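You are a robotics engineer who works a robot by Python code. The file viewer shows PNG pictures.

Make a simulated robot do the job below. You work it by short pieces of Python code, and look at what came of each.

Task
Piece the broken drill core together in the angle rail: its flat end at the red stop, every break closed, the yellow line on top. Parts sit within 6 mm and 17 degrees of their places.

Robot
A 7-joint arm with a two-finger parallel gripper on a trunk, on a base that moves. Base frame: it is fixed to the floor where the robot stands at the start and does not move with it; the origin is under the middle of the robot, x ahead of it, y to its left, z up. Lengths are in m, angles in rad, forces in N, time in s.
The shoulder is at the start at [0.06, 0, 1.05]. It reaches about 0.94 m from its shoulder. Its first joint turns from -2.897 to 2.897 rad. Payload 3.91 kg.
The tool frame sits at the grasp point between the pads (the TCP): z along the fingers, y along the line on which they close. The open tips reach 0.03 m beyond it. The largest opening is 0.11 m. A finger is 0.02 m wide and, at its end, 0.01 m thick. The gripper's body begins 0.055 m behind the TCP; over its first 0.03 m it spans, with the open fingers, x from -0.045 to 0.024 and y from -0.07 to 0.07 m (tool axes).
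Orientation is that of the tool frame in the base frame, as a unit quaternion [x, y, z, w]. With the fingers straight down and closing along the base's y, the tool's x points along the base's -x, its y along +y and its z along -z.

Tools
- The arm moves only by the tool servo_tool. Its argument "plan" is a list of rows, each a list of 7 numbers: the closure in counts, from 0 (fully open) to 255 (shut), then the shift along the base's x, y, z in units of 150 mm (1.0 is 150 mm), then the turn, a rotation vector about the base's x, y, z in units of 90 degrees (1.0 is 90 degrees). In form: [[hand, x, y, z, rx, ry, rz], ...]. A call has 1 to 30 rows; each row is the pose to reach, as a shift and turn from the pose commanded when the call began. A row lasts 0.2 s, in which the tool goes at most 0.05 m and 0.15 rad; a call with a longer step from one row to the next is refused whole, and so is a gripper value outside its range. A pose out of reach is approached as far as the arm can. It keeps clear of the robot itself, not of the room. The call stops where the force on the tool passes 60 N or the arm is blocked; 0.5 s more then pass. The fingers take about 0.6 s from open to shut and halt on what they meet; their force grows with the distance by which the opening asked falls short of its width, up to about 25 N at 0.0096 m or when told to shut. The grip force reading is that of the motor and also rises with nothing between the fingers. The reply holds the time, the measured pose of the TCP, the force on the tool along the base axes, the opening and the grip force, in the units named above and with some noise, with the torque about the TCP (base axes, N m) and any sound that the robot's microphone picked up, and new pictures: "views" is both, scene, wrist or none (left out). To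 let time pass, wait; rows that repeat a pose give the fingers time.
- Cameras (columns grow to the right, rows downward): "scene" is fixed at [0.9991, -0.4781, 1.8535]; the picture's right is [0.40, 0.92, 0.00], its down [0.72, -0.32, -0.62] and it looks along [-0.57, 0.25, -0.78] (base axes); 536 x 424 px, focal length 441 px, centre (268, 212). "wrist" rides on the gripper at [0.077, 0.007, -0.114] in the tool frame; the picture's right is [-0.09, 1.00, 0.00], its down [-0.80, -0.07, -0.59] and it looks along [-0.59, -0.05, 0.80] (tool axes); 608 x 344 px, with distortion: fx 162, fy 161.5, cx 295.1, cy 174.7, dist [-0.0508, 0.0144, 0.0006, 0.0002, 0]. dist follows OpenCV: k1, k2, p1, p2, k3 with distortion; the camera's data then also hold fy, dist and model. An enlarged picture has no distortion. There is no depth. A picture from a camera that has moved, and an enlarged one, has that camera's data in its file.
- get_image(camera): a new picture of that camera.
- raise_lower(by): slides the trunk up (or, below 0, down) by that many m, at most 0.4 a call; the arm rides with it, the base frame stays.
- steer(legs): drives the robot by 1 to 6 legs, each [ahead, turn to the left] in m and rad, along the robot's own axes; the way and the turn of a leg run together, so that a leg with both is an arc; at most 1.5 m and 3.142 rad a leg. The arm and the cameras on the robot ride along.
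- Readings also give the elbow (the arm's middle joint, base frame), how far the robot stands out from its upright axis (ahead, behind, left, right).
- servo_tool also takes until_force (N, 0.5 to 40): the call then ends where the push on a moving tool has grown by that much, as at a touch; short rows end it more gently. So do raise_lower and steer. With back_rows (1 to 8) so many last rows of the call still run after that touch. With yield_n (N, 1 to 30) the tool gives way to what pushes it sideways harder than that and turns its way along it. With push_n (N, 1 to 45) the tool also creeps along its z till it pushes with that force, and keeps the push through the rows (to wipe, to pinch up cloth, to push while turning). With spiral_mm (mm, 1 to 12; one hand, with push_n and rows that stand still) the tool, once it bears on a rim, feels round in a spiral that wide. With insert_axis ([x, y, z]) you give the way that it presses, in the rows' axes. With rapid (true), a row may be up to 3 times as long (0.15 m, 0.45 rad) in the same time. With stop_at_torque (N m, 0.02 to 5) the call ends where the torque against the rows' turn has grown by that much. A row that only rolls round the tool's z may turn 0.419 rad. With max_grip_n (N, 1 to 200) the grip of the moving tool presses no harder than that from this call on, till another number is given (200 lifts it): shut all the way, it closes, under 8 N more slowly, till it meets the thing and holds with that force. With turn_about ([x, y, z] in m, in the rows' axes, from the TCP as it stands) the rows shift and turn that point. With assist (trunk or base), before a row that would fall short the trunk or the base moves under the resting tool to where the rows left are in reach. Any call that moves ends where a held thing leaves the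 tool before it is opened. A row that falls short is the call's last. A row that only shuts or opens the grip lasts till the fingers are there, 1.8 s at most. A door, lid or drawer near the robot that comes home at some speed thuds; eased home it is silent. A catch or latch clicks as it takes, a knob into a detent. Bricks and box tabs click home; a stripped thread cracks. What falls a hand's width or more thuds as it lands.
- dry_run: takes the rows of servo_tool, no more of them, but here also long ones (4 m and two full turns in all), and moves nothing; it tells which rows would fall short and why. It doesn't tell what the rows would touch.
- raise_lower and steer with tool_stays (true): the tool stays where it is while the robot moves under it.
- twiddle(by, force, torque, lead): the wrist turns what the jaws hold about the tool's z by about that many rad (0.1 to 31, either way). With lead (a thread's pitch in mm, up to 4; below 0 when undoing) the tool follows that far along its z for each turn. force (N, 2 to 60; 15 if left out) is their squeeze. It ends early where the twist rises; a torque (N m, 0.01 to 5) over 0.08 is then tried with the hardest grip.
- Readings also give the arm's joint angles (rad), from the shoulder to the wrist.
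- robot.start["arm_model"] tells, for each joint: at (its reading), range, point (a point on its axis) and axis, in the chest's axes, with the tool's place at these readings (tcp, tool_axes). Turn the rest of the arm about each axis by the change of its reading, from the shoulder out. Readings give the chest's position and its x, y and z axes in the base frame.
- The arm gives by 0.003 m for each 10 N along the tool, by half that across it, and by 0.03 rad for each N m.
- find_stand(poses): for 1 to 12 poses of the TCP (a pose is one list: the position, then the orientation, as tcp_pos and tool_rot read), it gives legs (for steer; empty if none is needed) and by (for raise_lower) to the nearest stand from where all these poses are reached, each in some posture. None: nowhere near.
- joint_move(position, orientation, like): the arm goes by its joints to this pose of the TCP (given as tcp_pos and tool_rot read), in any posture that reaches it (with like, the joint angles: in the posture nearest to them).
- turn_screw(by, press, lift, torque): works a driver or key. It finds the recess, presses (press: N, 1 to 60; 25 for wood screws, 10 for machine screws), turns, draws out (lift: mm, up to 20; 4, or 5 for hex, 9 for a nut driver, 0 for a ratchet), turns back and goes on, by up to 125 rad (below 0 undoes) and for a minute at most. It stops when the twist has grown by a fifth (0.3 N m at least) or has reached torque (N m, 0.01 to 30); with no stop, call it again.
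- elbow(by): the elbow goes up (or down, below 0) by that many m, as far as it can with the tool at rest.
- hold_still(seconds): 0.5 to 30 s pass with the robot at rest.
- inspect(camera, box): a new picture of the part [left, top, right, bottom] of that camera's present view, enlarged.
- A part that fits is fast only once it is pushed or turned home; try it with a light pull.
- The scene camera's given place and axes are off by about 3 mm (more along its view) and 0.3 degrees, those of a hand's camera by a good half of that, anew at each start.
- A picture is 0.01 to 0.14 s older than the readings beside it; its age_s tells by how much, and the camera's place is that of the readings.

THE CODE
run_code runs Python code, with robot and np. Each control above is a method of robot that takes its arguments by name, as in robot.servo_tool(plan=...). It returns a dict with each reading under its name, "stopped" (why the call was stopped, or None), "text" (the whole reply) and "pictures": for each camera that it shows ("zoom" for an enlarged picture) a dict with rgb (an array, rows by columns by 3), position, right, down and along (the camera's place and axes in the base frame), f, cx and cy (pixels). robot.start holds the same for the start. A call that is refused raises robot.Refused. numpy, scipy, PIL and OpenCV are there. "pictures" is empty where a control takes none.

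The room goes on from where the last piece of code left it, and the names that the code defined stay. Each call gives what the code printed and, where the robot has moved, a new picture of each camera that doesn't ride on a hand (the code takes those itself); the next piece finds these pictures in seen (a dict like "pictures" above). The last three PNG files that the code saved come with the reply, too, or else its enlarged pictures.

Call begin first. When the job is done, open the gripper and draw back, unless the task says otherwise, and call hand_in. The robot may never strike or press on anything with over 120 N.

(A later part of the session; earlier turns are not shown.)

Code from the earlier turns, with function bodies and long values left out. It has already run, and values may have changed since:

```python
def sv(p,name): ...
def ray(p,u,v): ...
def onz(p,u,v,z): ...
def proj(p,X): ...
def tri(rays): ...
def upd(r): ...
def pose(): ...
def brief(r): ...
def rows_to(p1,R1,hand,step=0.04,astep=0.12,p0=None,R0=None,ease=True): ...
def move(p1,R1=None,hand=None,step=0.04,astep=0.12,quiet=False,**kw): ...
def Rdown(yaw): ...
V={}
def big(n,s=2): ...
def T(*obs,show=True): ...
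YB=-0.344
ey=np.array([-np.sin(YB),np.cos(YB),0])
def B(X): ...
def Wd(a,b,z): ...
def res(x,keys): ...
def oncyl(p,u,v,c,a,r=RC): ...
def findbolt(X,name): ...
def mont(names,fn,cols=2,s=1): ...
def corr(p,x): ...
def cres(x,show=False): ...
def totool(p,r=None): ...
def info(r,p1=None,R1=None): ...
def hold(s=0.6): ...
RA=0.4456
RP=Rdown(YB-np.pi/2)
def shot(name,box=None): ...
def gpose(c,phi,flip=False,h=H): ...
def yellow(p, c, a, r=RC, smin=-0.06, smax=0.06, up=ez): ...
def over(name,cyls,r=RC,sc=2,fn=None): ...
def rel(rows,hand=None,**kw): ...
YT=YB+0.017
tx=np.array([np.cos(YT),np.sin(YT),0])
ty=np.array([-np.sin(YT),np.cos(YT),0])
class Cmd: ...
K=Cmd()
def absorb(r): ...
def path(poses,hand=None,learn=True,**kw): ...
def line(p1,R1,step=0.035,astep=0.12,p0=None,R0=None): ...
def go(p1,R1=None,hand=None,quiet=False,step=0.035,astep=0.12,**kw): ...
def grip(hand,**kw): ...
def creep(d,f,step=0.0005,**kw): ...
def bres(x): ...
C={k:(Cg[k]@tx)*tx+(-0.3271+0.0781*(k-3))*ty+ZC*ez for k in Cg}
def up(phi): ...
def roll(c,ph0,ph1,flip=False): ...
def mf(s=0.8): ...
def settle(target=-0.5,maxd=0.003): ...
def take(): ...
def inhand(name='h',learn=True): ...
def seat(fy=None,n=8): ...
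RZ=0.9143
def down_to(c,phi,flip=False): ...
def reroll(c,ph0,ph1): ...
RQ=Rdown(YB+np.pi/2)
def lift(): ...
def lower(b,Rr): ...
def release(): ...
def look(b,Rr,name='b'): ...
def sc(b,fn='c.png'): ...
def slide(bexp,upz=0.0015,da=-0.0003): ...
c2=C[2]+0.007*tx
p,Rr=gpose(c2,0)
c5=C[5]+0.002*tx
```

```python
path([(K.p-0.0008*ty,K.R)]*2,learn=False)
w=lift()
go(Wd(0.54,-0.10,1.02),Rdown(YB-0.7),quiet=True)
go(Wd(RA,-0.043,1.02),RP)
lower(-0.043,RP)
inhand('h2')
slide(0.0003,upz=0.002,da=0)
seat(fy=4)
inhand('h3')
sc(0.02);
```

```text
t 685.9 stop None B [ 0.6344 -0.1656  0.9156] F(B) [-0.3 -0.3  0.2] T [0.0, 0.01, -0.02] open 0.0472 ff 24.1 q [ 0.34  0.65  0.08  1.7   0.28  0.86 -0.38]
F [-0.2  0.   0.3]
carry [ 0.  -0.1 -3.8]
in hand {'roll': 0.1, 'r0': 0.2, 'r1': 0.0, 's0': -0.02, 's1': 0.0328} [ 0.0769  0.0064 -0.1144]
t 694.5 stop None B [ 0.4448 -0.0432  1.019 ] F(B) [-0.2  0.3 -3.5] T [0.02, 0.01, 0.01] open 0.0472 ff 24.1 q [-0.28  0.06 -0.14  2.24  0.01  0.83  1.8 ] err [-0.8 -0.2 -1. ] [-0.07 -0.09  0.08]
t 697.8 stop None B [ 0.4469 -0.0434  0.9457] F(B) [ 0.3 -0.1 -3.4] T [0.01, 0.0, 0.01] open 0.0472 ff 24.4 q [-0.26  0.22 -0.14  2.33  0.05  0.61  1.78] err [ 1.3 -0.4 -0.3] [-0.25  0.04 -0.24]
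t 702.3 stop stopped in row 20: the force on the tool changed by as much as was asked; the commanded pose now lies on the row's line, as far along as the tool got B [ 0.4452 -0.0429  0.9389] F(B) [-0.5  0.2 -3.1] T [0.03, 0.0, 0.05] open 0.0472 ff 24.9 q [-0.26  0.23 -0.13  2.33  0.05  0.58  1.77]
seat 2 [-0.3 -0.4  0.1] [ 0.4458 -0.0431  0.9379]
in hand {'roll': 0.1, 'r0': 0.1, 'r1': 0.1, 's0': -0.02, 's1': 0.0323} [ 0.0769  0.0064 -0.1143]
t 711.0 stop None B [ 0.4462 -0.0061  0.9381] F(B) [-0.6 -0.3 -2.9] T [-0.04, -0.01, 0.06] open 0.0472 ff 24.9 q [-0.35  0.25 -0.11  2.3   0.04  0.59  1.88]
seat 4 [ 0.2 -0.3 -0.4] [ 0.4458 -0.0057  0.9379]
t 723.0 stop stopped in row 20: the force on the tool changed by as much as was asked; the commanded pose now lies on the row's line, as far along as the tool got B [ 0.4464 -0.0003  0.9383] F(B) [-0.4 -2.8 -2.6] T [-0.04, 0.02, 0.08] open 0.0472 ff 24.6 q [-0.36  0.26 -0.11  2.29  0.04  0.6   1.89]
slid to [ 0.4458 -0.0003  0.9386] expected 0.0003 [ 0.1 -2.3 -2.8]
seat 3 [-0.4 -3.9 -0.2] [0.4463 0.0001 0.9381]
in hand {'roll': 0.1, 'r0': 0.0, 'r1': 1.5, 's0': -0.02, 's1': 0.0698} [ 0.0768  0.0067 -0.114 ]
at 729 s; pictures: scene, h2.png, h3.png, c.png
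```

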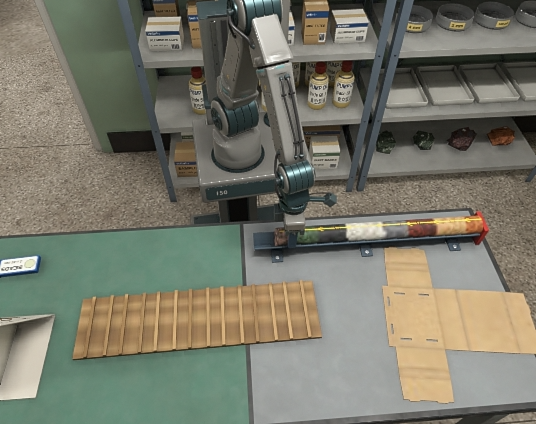

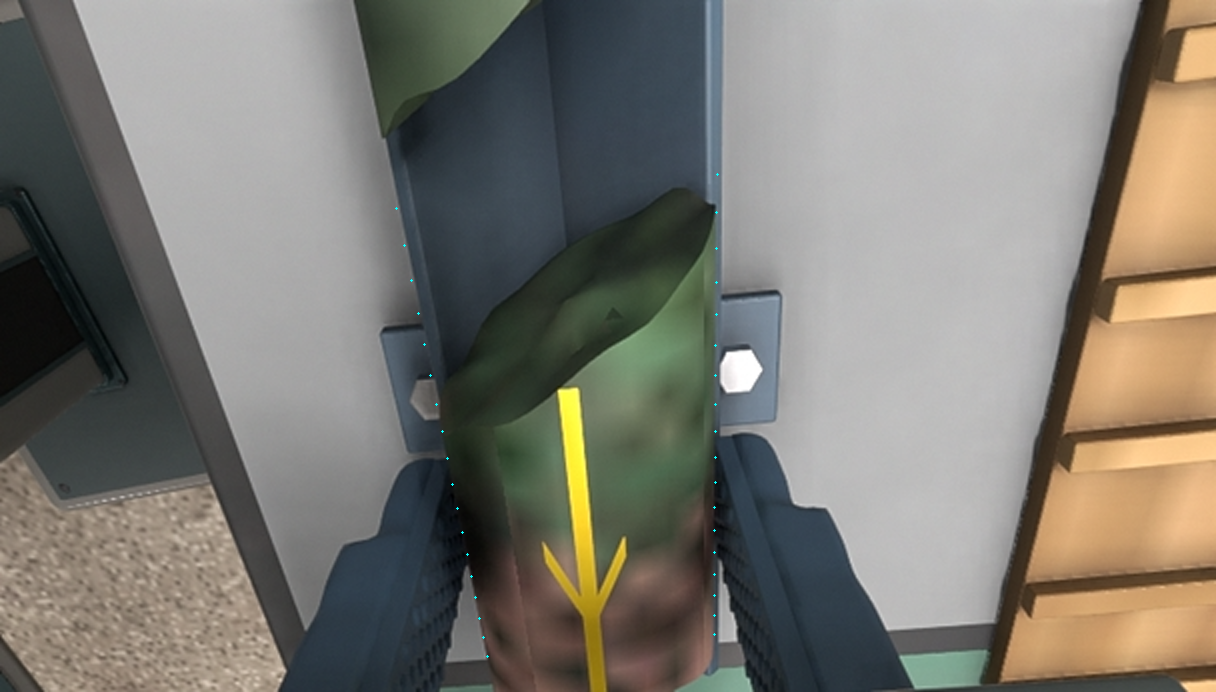

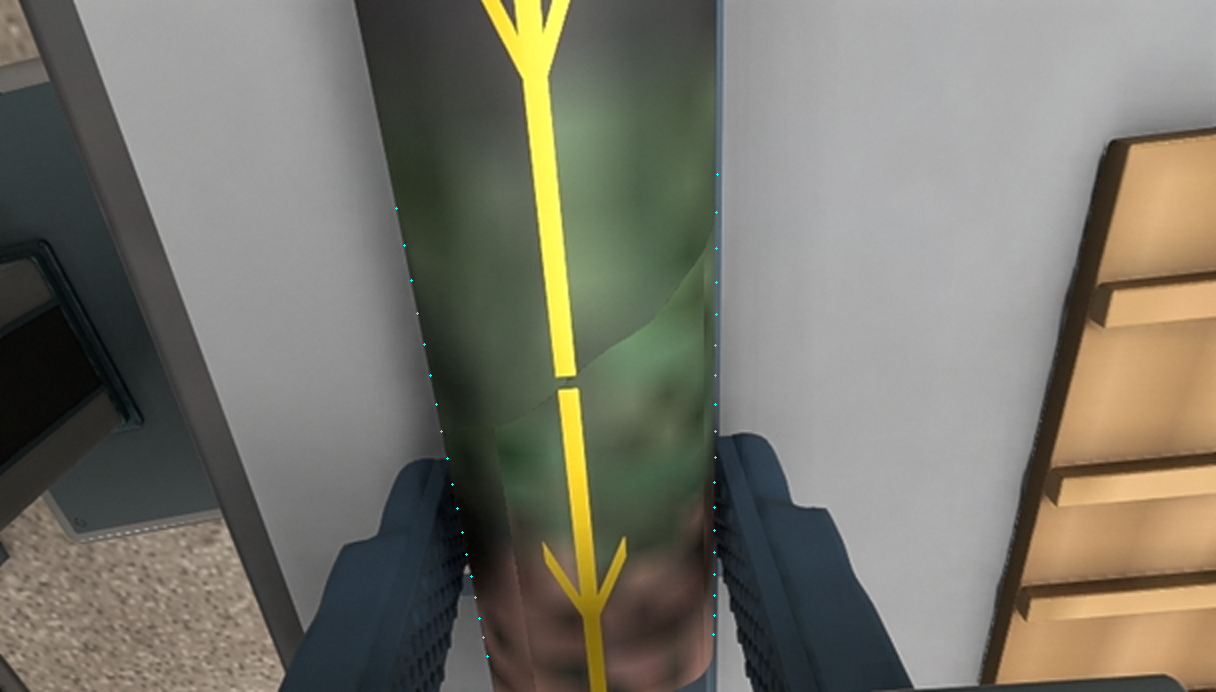

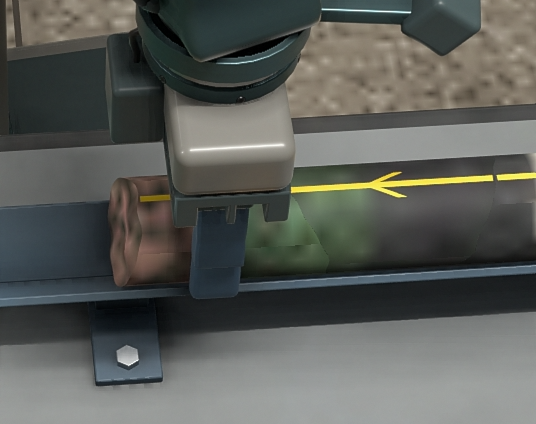

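```python
release()
go(Wd(RA,0.0,1.02),RP,quiet=True)
go(Wd(0.50,0.0,1.02),Rdown(YB),hand=0,quiet=True)
names=[]
for i,b in enumerate([0.03,0.15,0.28,0.40,0.49]):
    go(Wd(0.50,b-0.007,1.0),Rdown(YB),quiet=True);hold()
    shot(f'z{i}',[210,35,370,125]);names.append(f'z{i}')
    print(b,yellow(V[f'z{i}'],Wd(0.4458,b,RZ),ey,smin=-0.07,smax=0.07))
mont(names,'m.png');big('z4')
```

```text
t 730.6 stop None B [0.4466 0.     0.9381] F(B) [-0.3 -0.4 -0.7] T [0.0, 0.02, -0.02] open 0.0574 ff 0.0 q [-0.35  0.26 -0.11  2.29  0.05  0.59  1.89]
0.03 {'roll': -1.3, 'r0': -1.4, 'r1': -0.9, 's0': -0.0597, 's1': 0.0548}
0.15 {'roll': -1.9, 'r0': -2.1, 'r1': -1.8, 's0': -0.07, 's1': 0.0698}
0.28 {'roll': 0.0, 'r0': -0.0, 'r1': 0.1, 's0': -0.07, 's1': 0.0698}
0.4 {'roll': 2.5, 'r0': 2.5, 'r1': 2.6, 's0': -0.07, 's1': 0.0698}
t 744.8 stop None B [0.4981 0.4765 0.9987] F(B) [-0.7  0.6 -0.8] T [0.01, -0.01, -0.02] open 0.11 ff 0.1 q [-0.88  1.26  0.09  0.22 -0.09  1.66  1.01] err [-1.9 -6.5 -1.3] [-0.11 -0.02 -0.1 ]
   >> out of reach, approached as far as the arm can: row 3 (row 3: the arm is stretched; short by 0.007 m and 0.0 rad)
0.49 {'roll': 5.0, 'r0': 5.0, 'r1': 5.1, 's0': -0.07, 's1': 0.012}
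at 745 s; pictures: scene, m.png, z4.png
```

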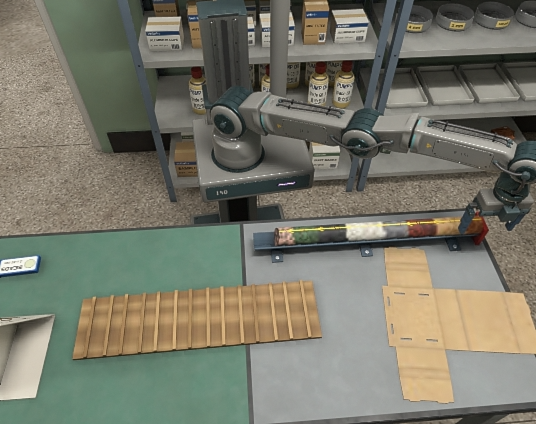

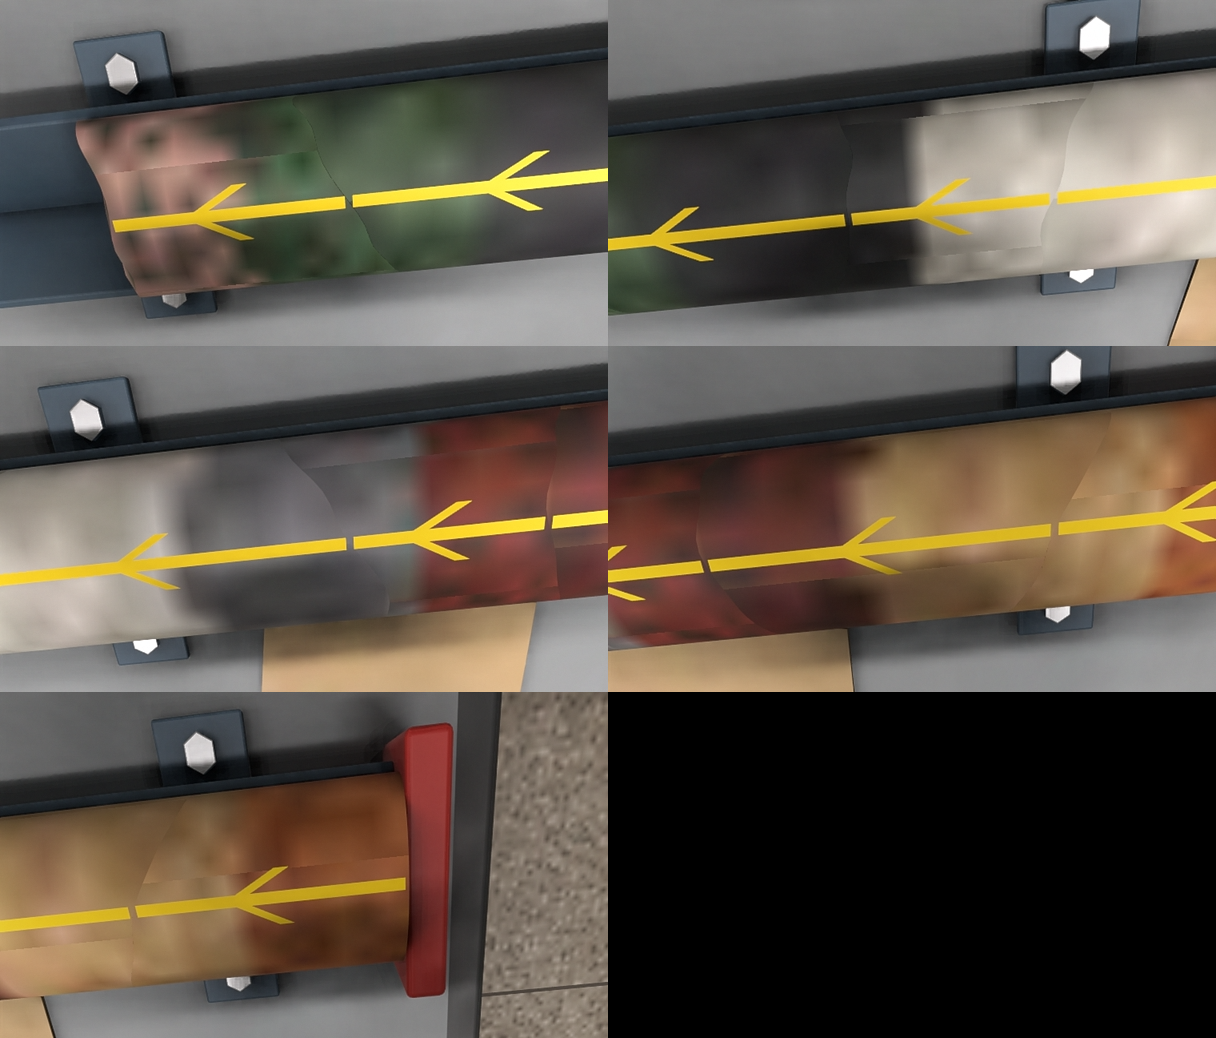

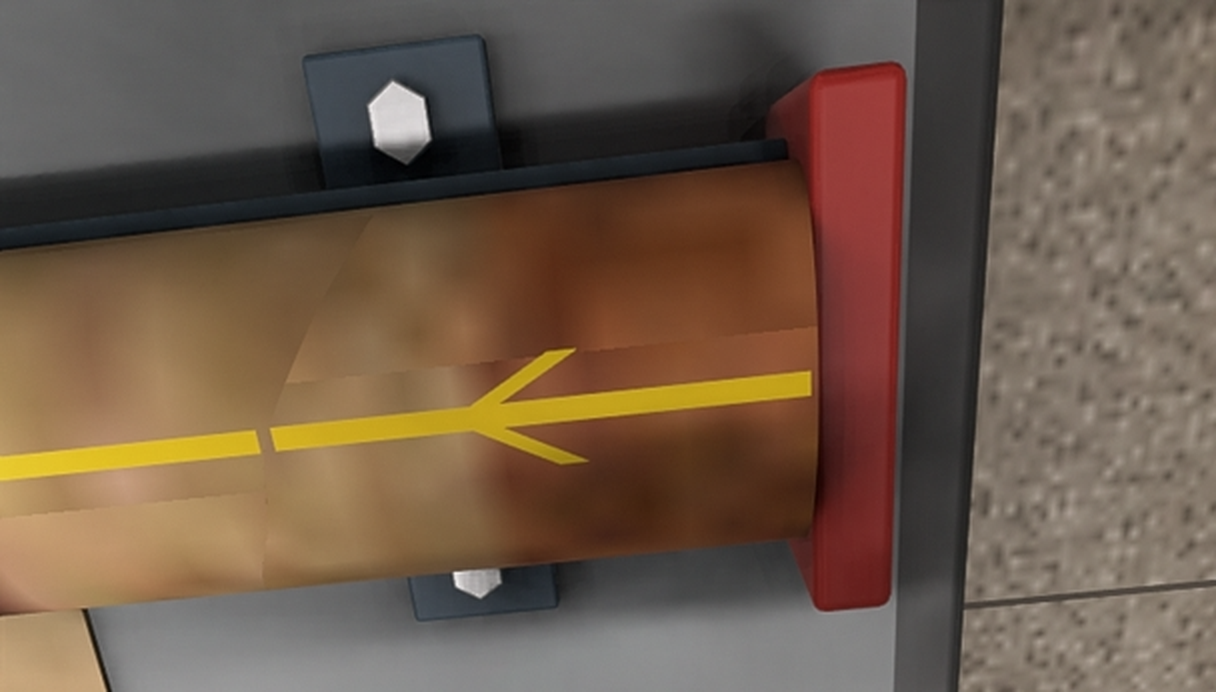

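```python
go(Wd(0.48,0.35,1.05),Rdown(YB),quiet=True)
go(Wd(0.40,-0.2,1.18),Rdown(YB))
hold(2)
r=robot.inspect(camera='scene',box=[245,180,375,283]); a=r['pictures']['zoom']['rgb']
r=robot.inspect(camera='scene',box=[365,180,495,283]); b_=r['pictures']['zoom']['rgb']
mont([a,b_],'m.png')
```

```text
t 750.9 stop None B [ 0.4005 -0.2     1.1789] F(B) [-0.5 -0.7 -0.1] T [0.03, -0.01, 0.01] open 0.11 ff 0.0 q [-0.1  -0.25 -0.37  2.04 -0.09  1.33 -0.13] err [ 0.5 -0.  -1.1] [ 0.23  0.04 -0.21]
at 753 s; pictures: scene, m.png
```

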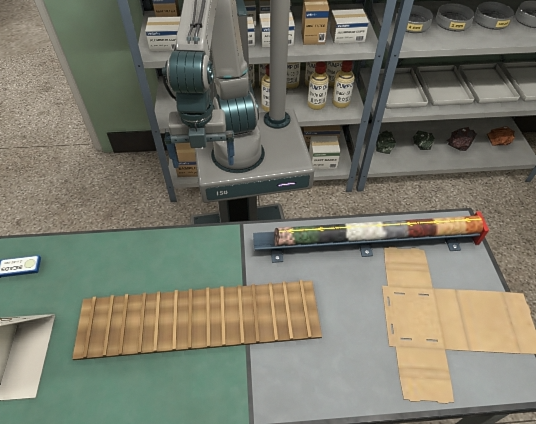

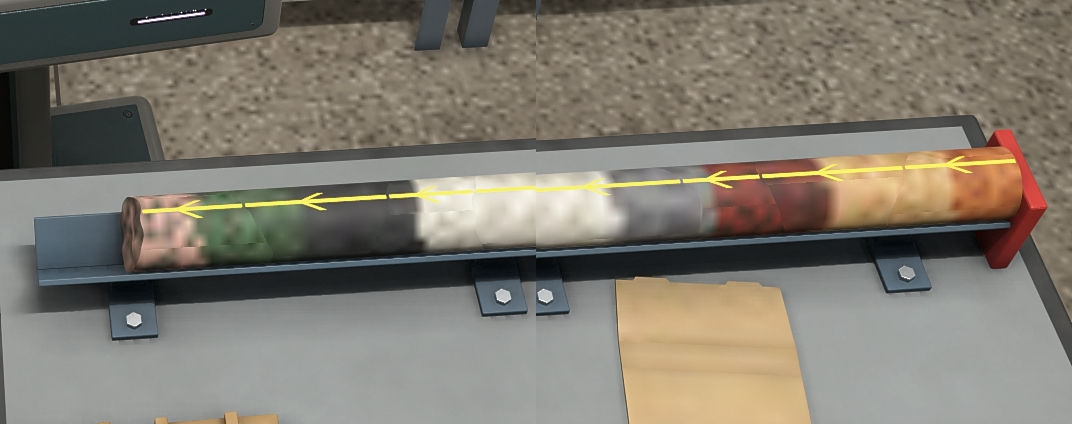

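Request:
hand_in()

```text
Handed in.
```

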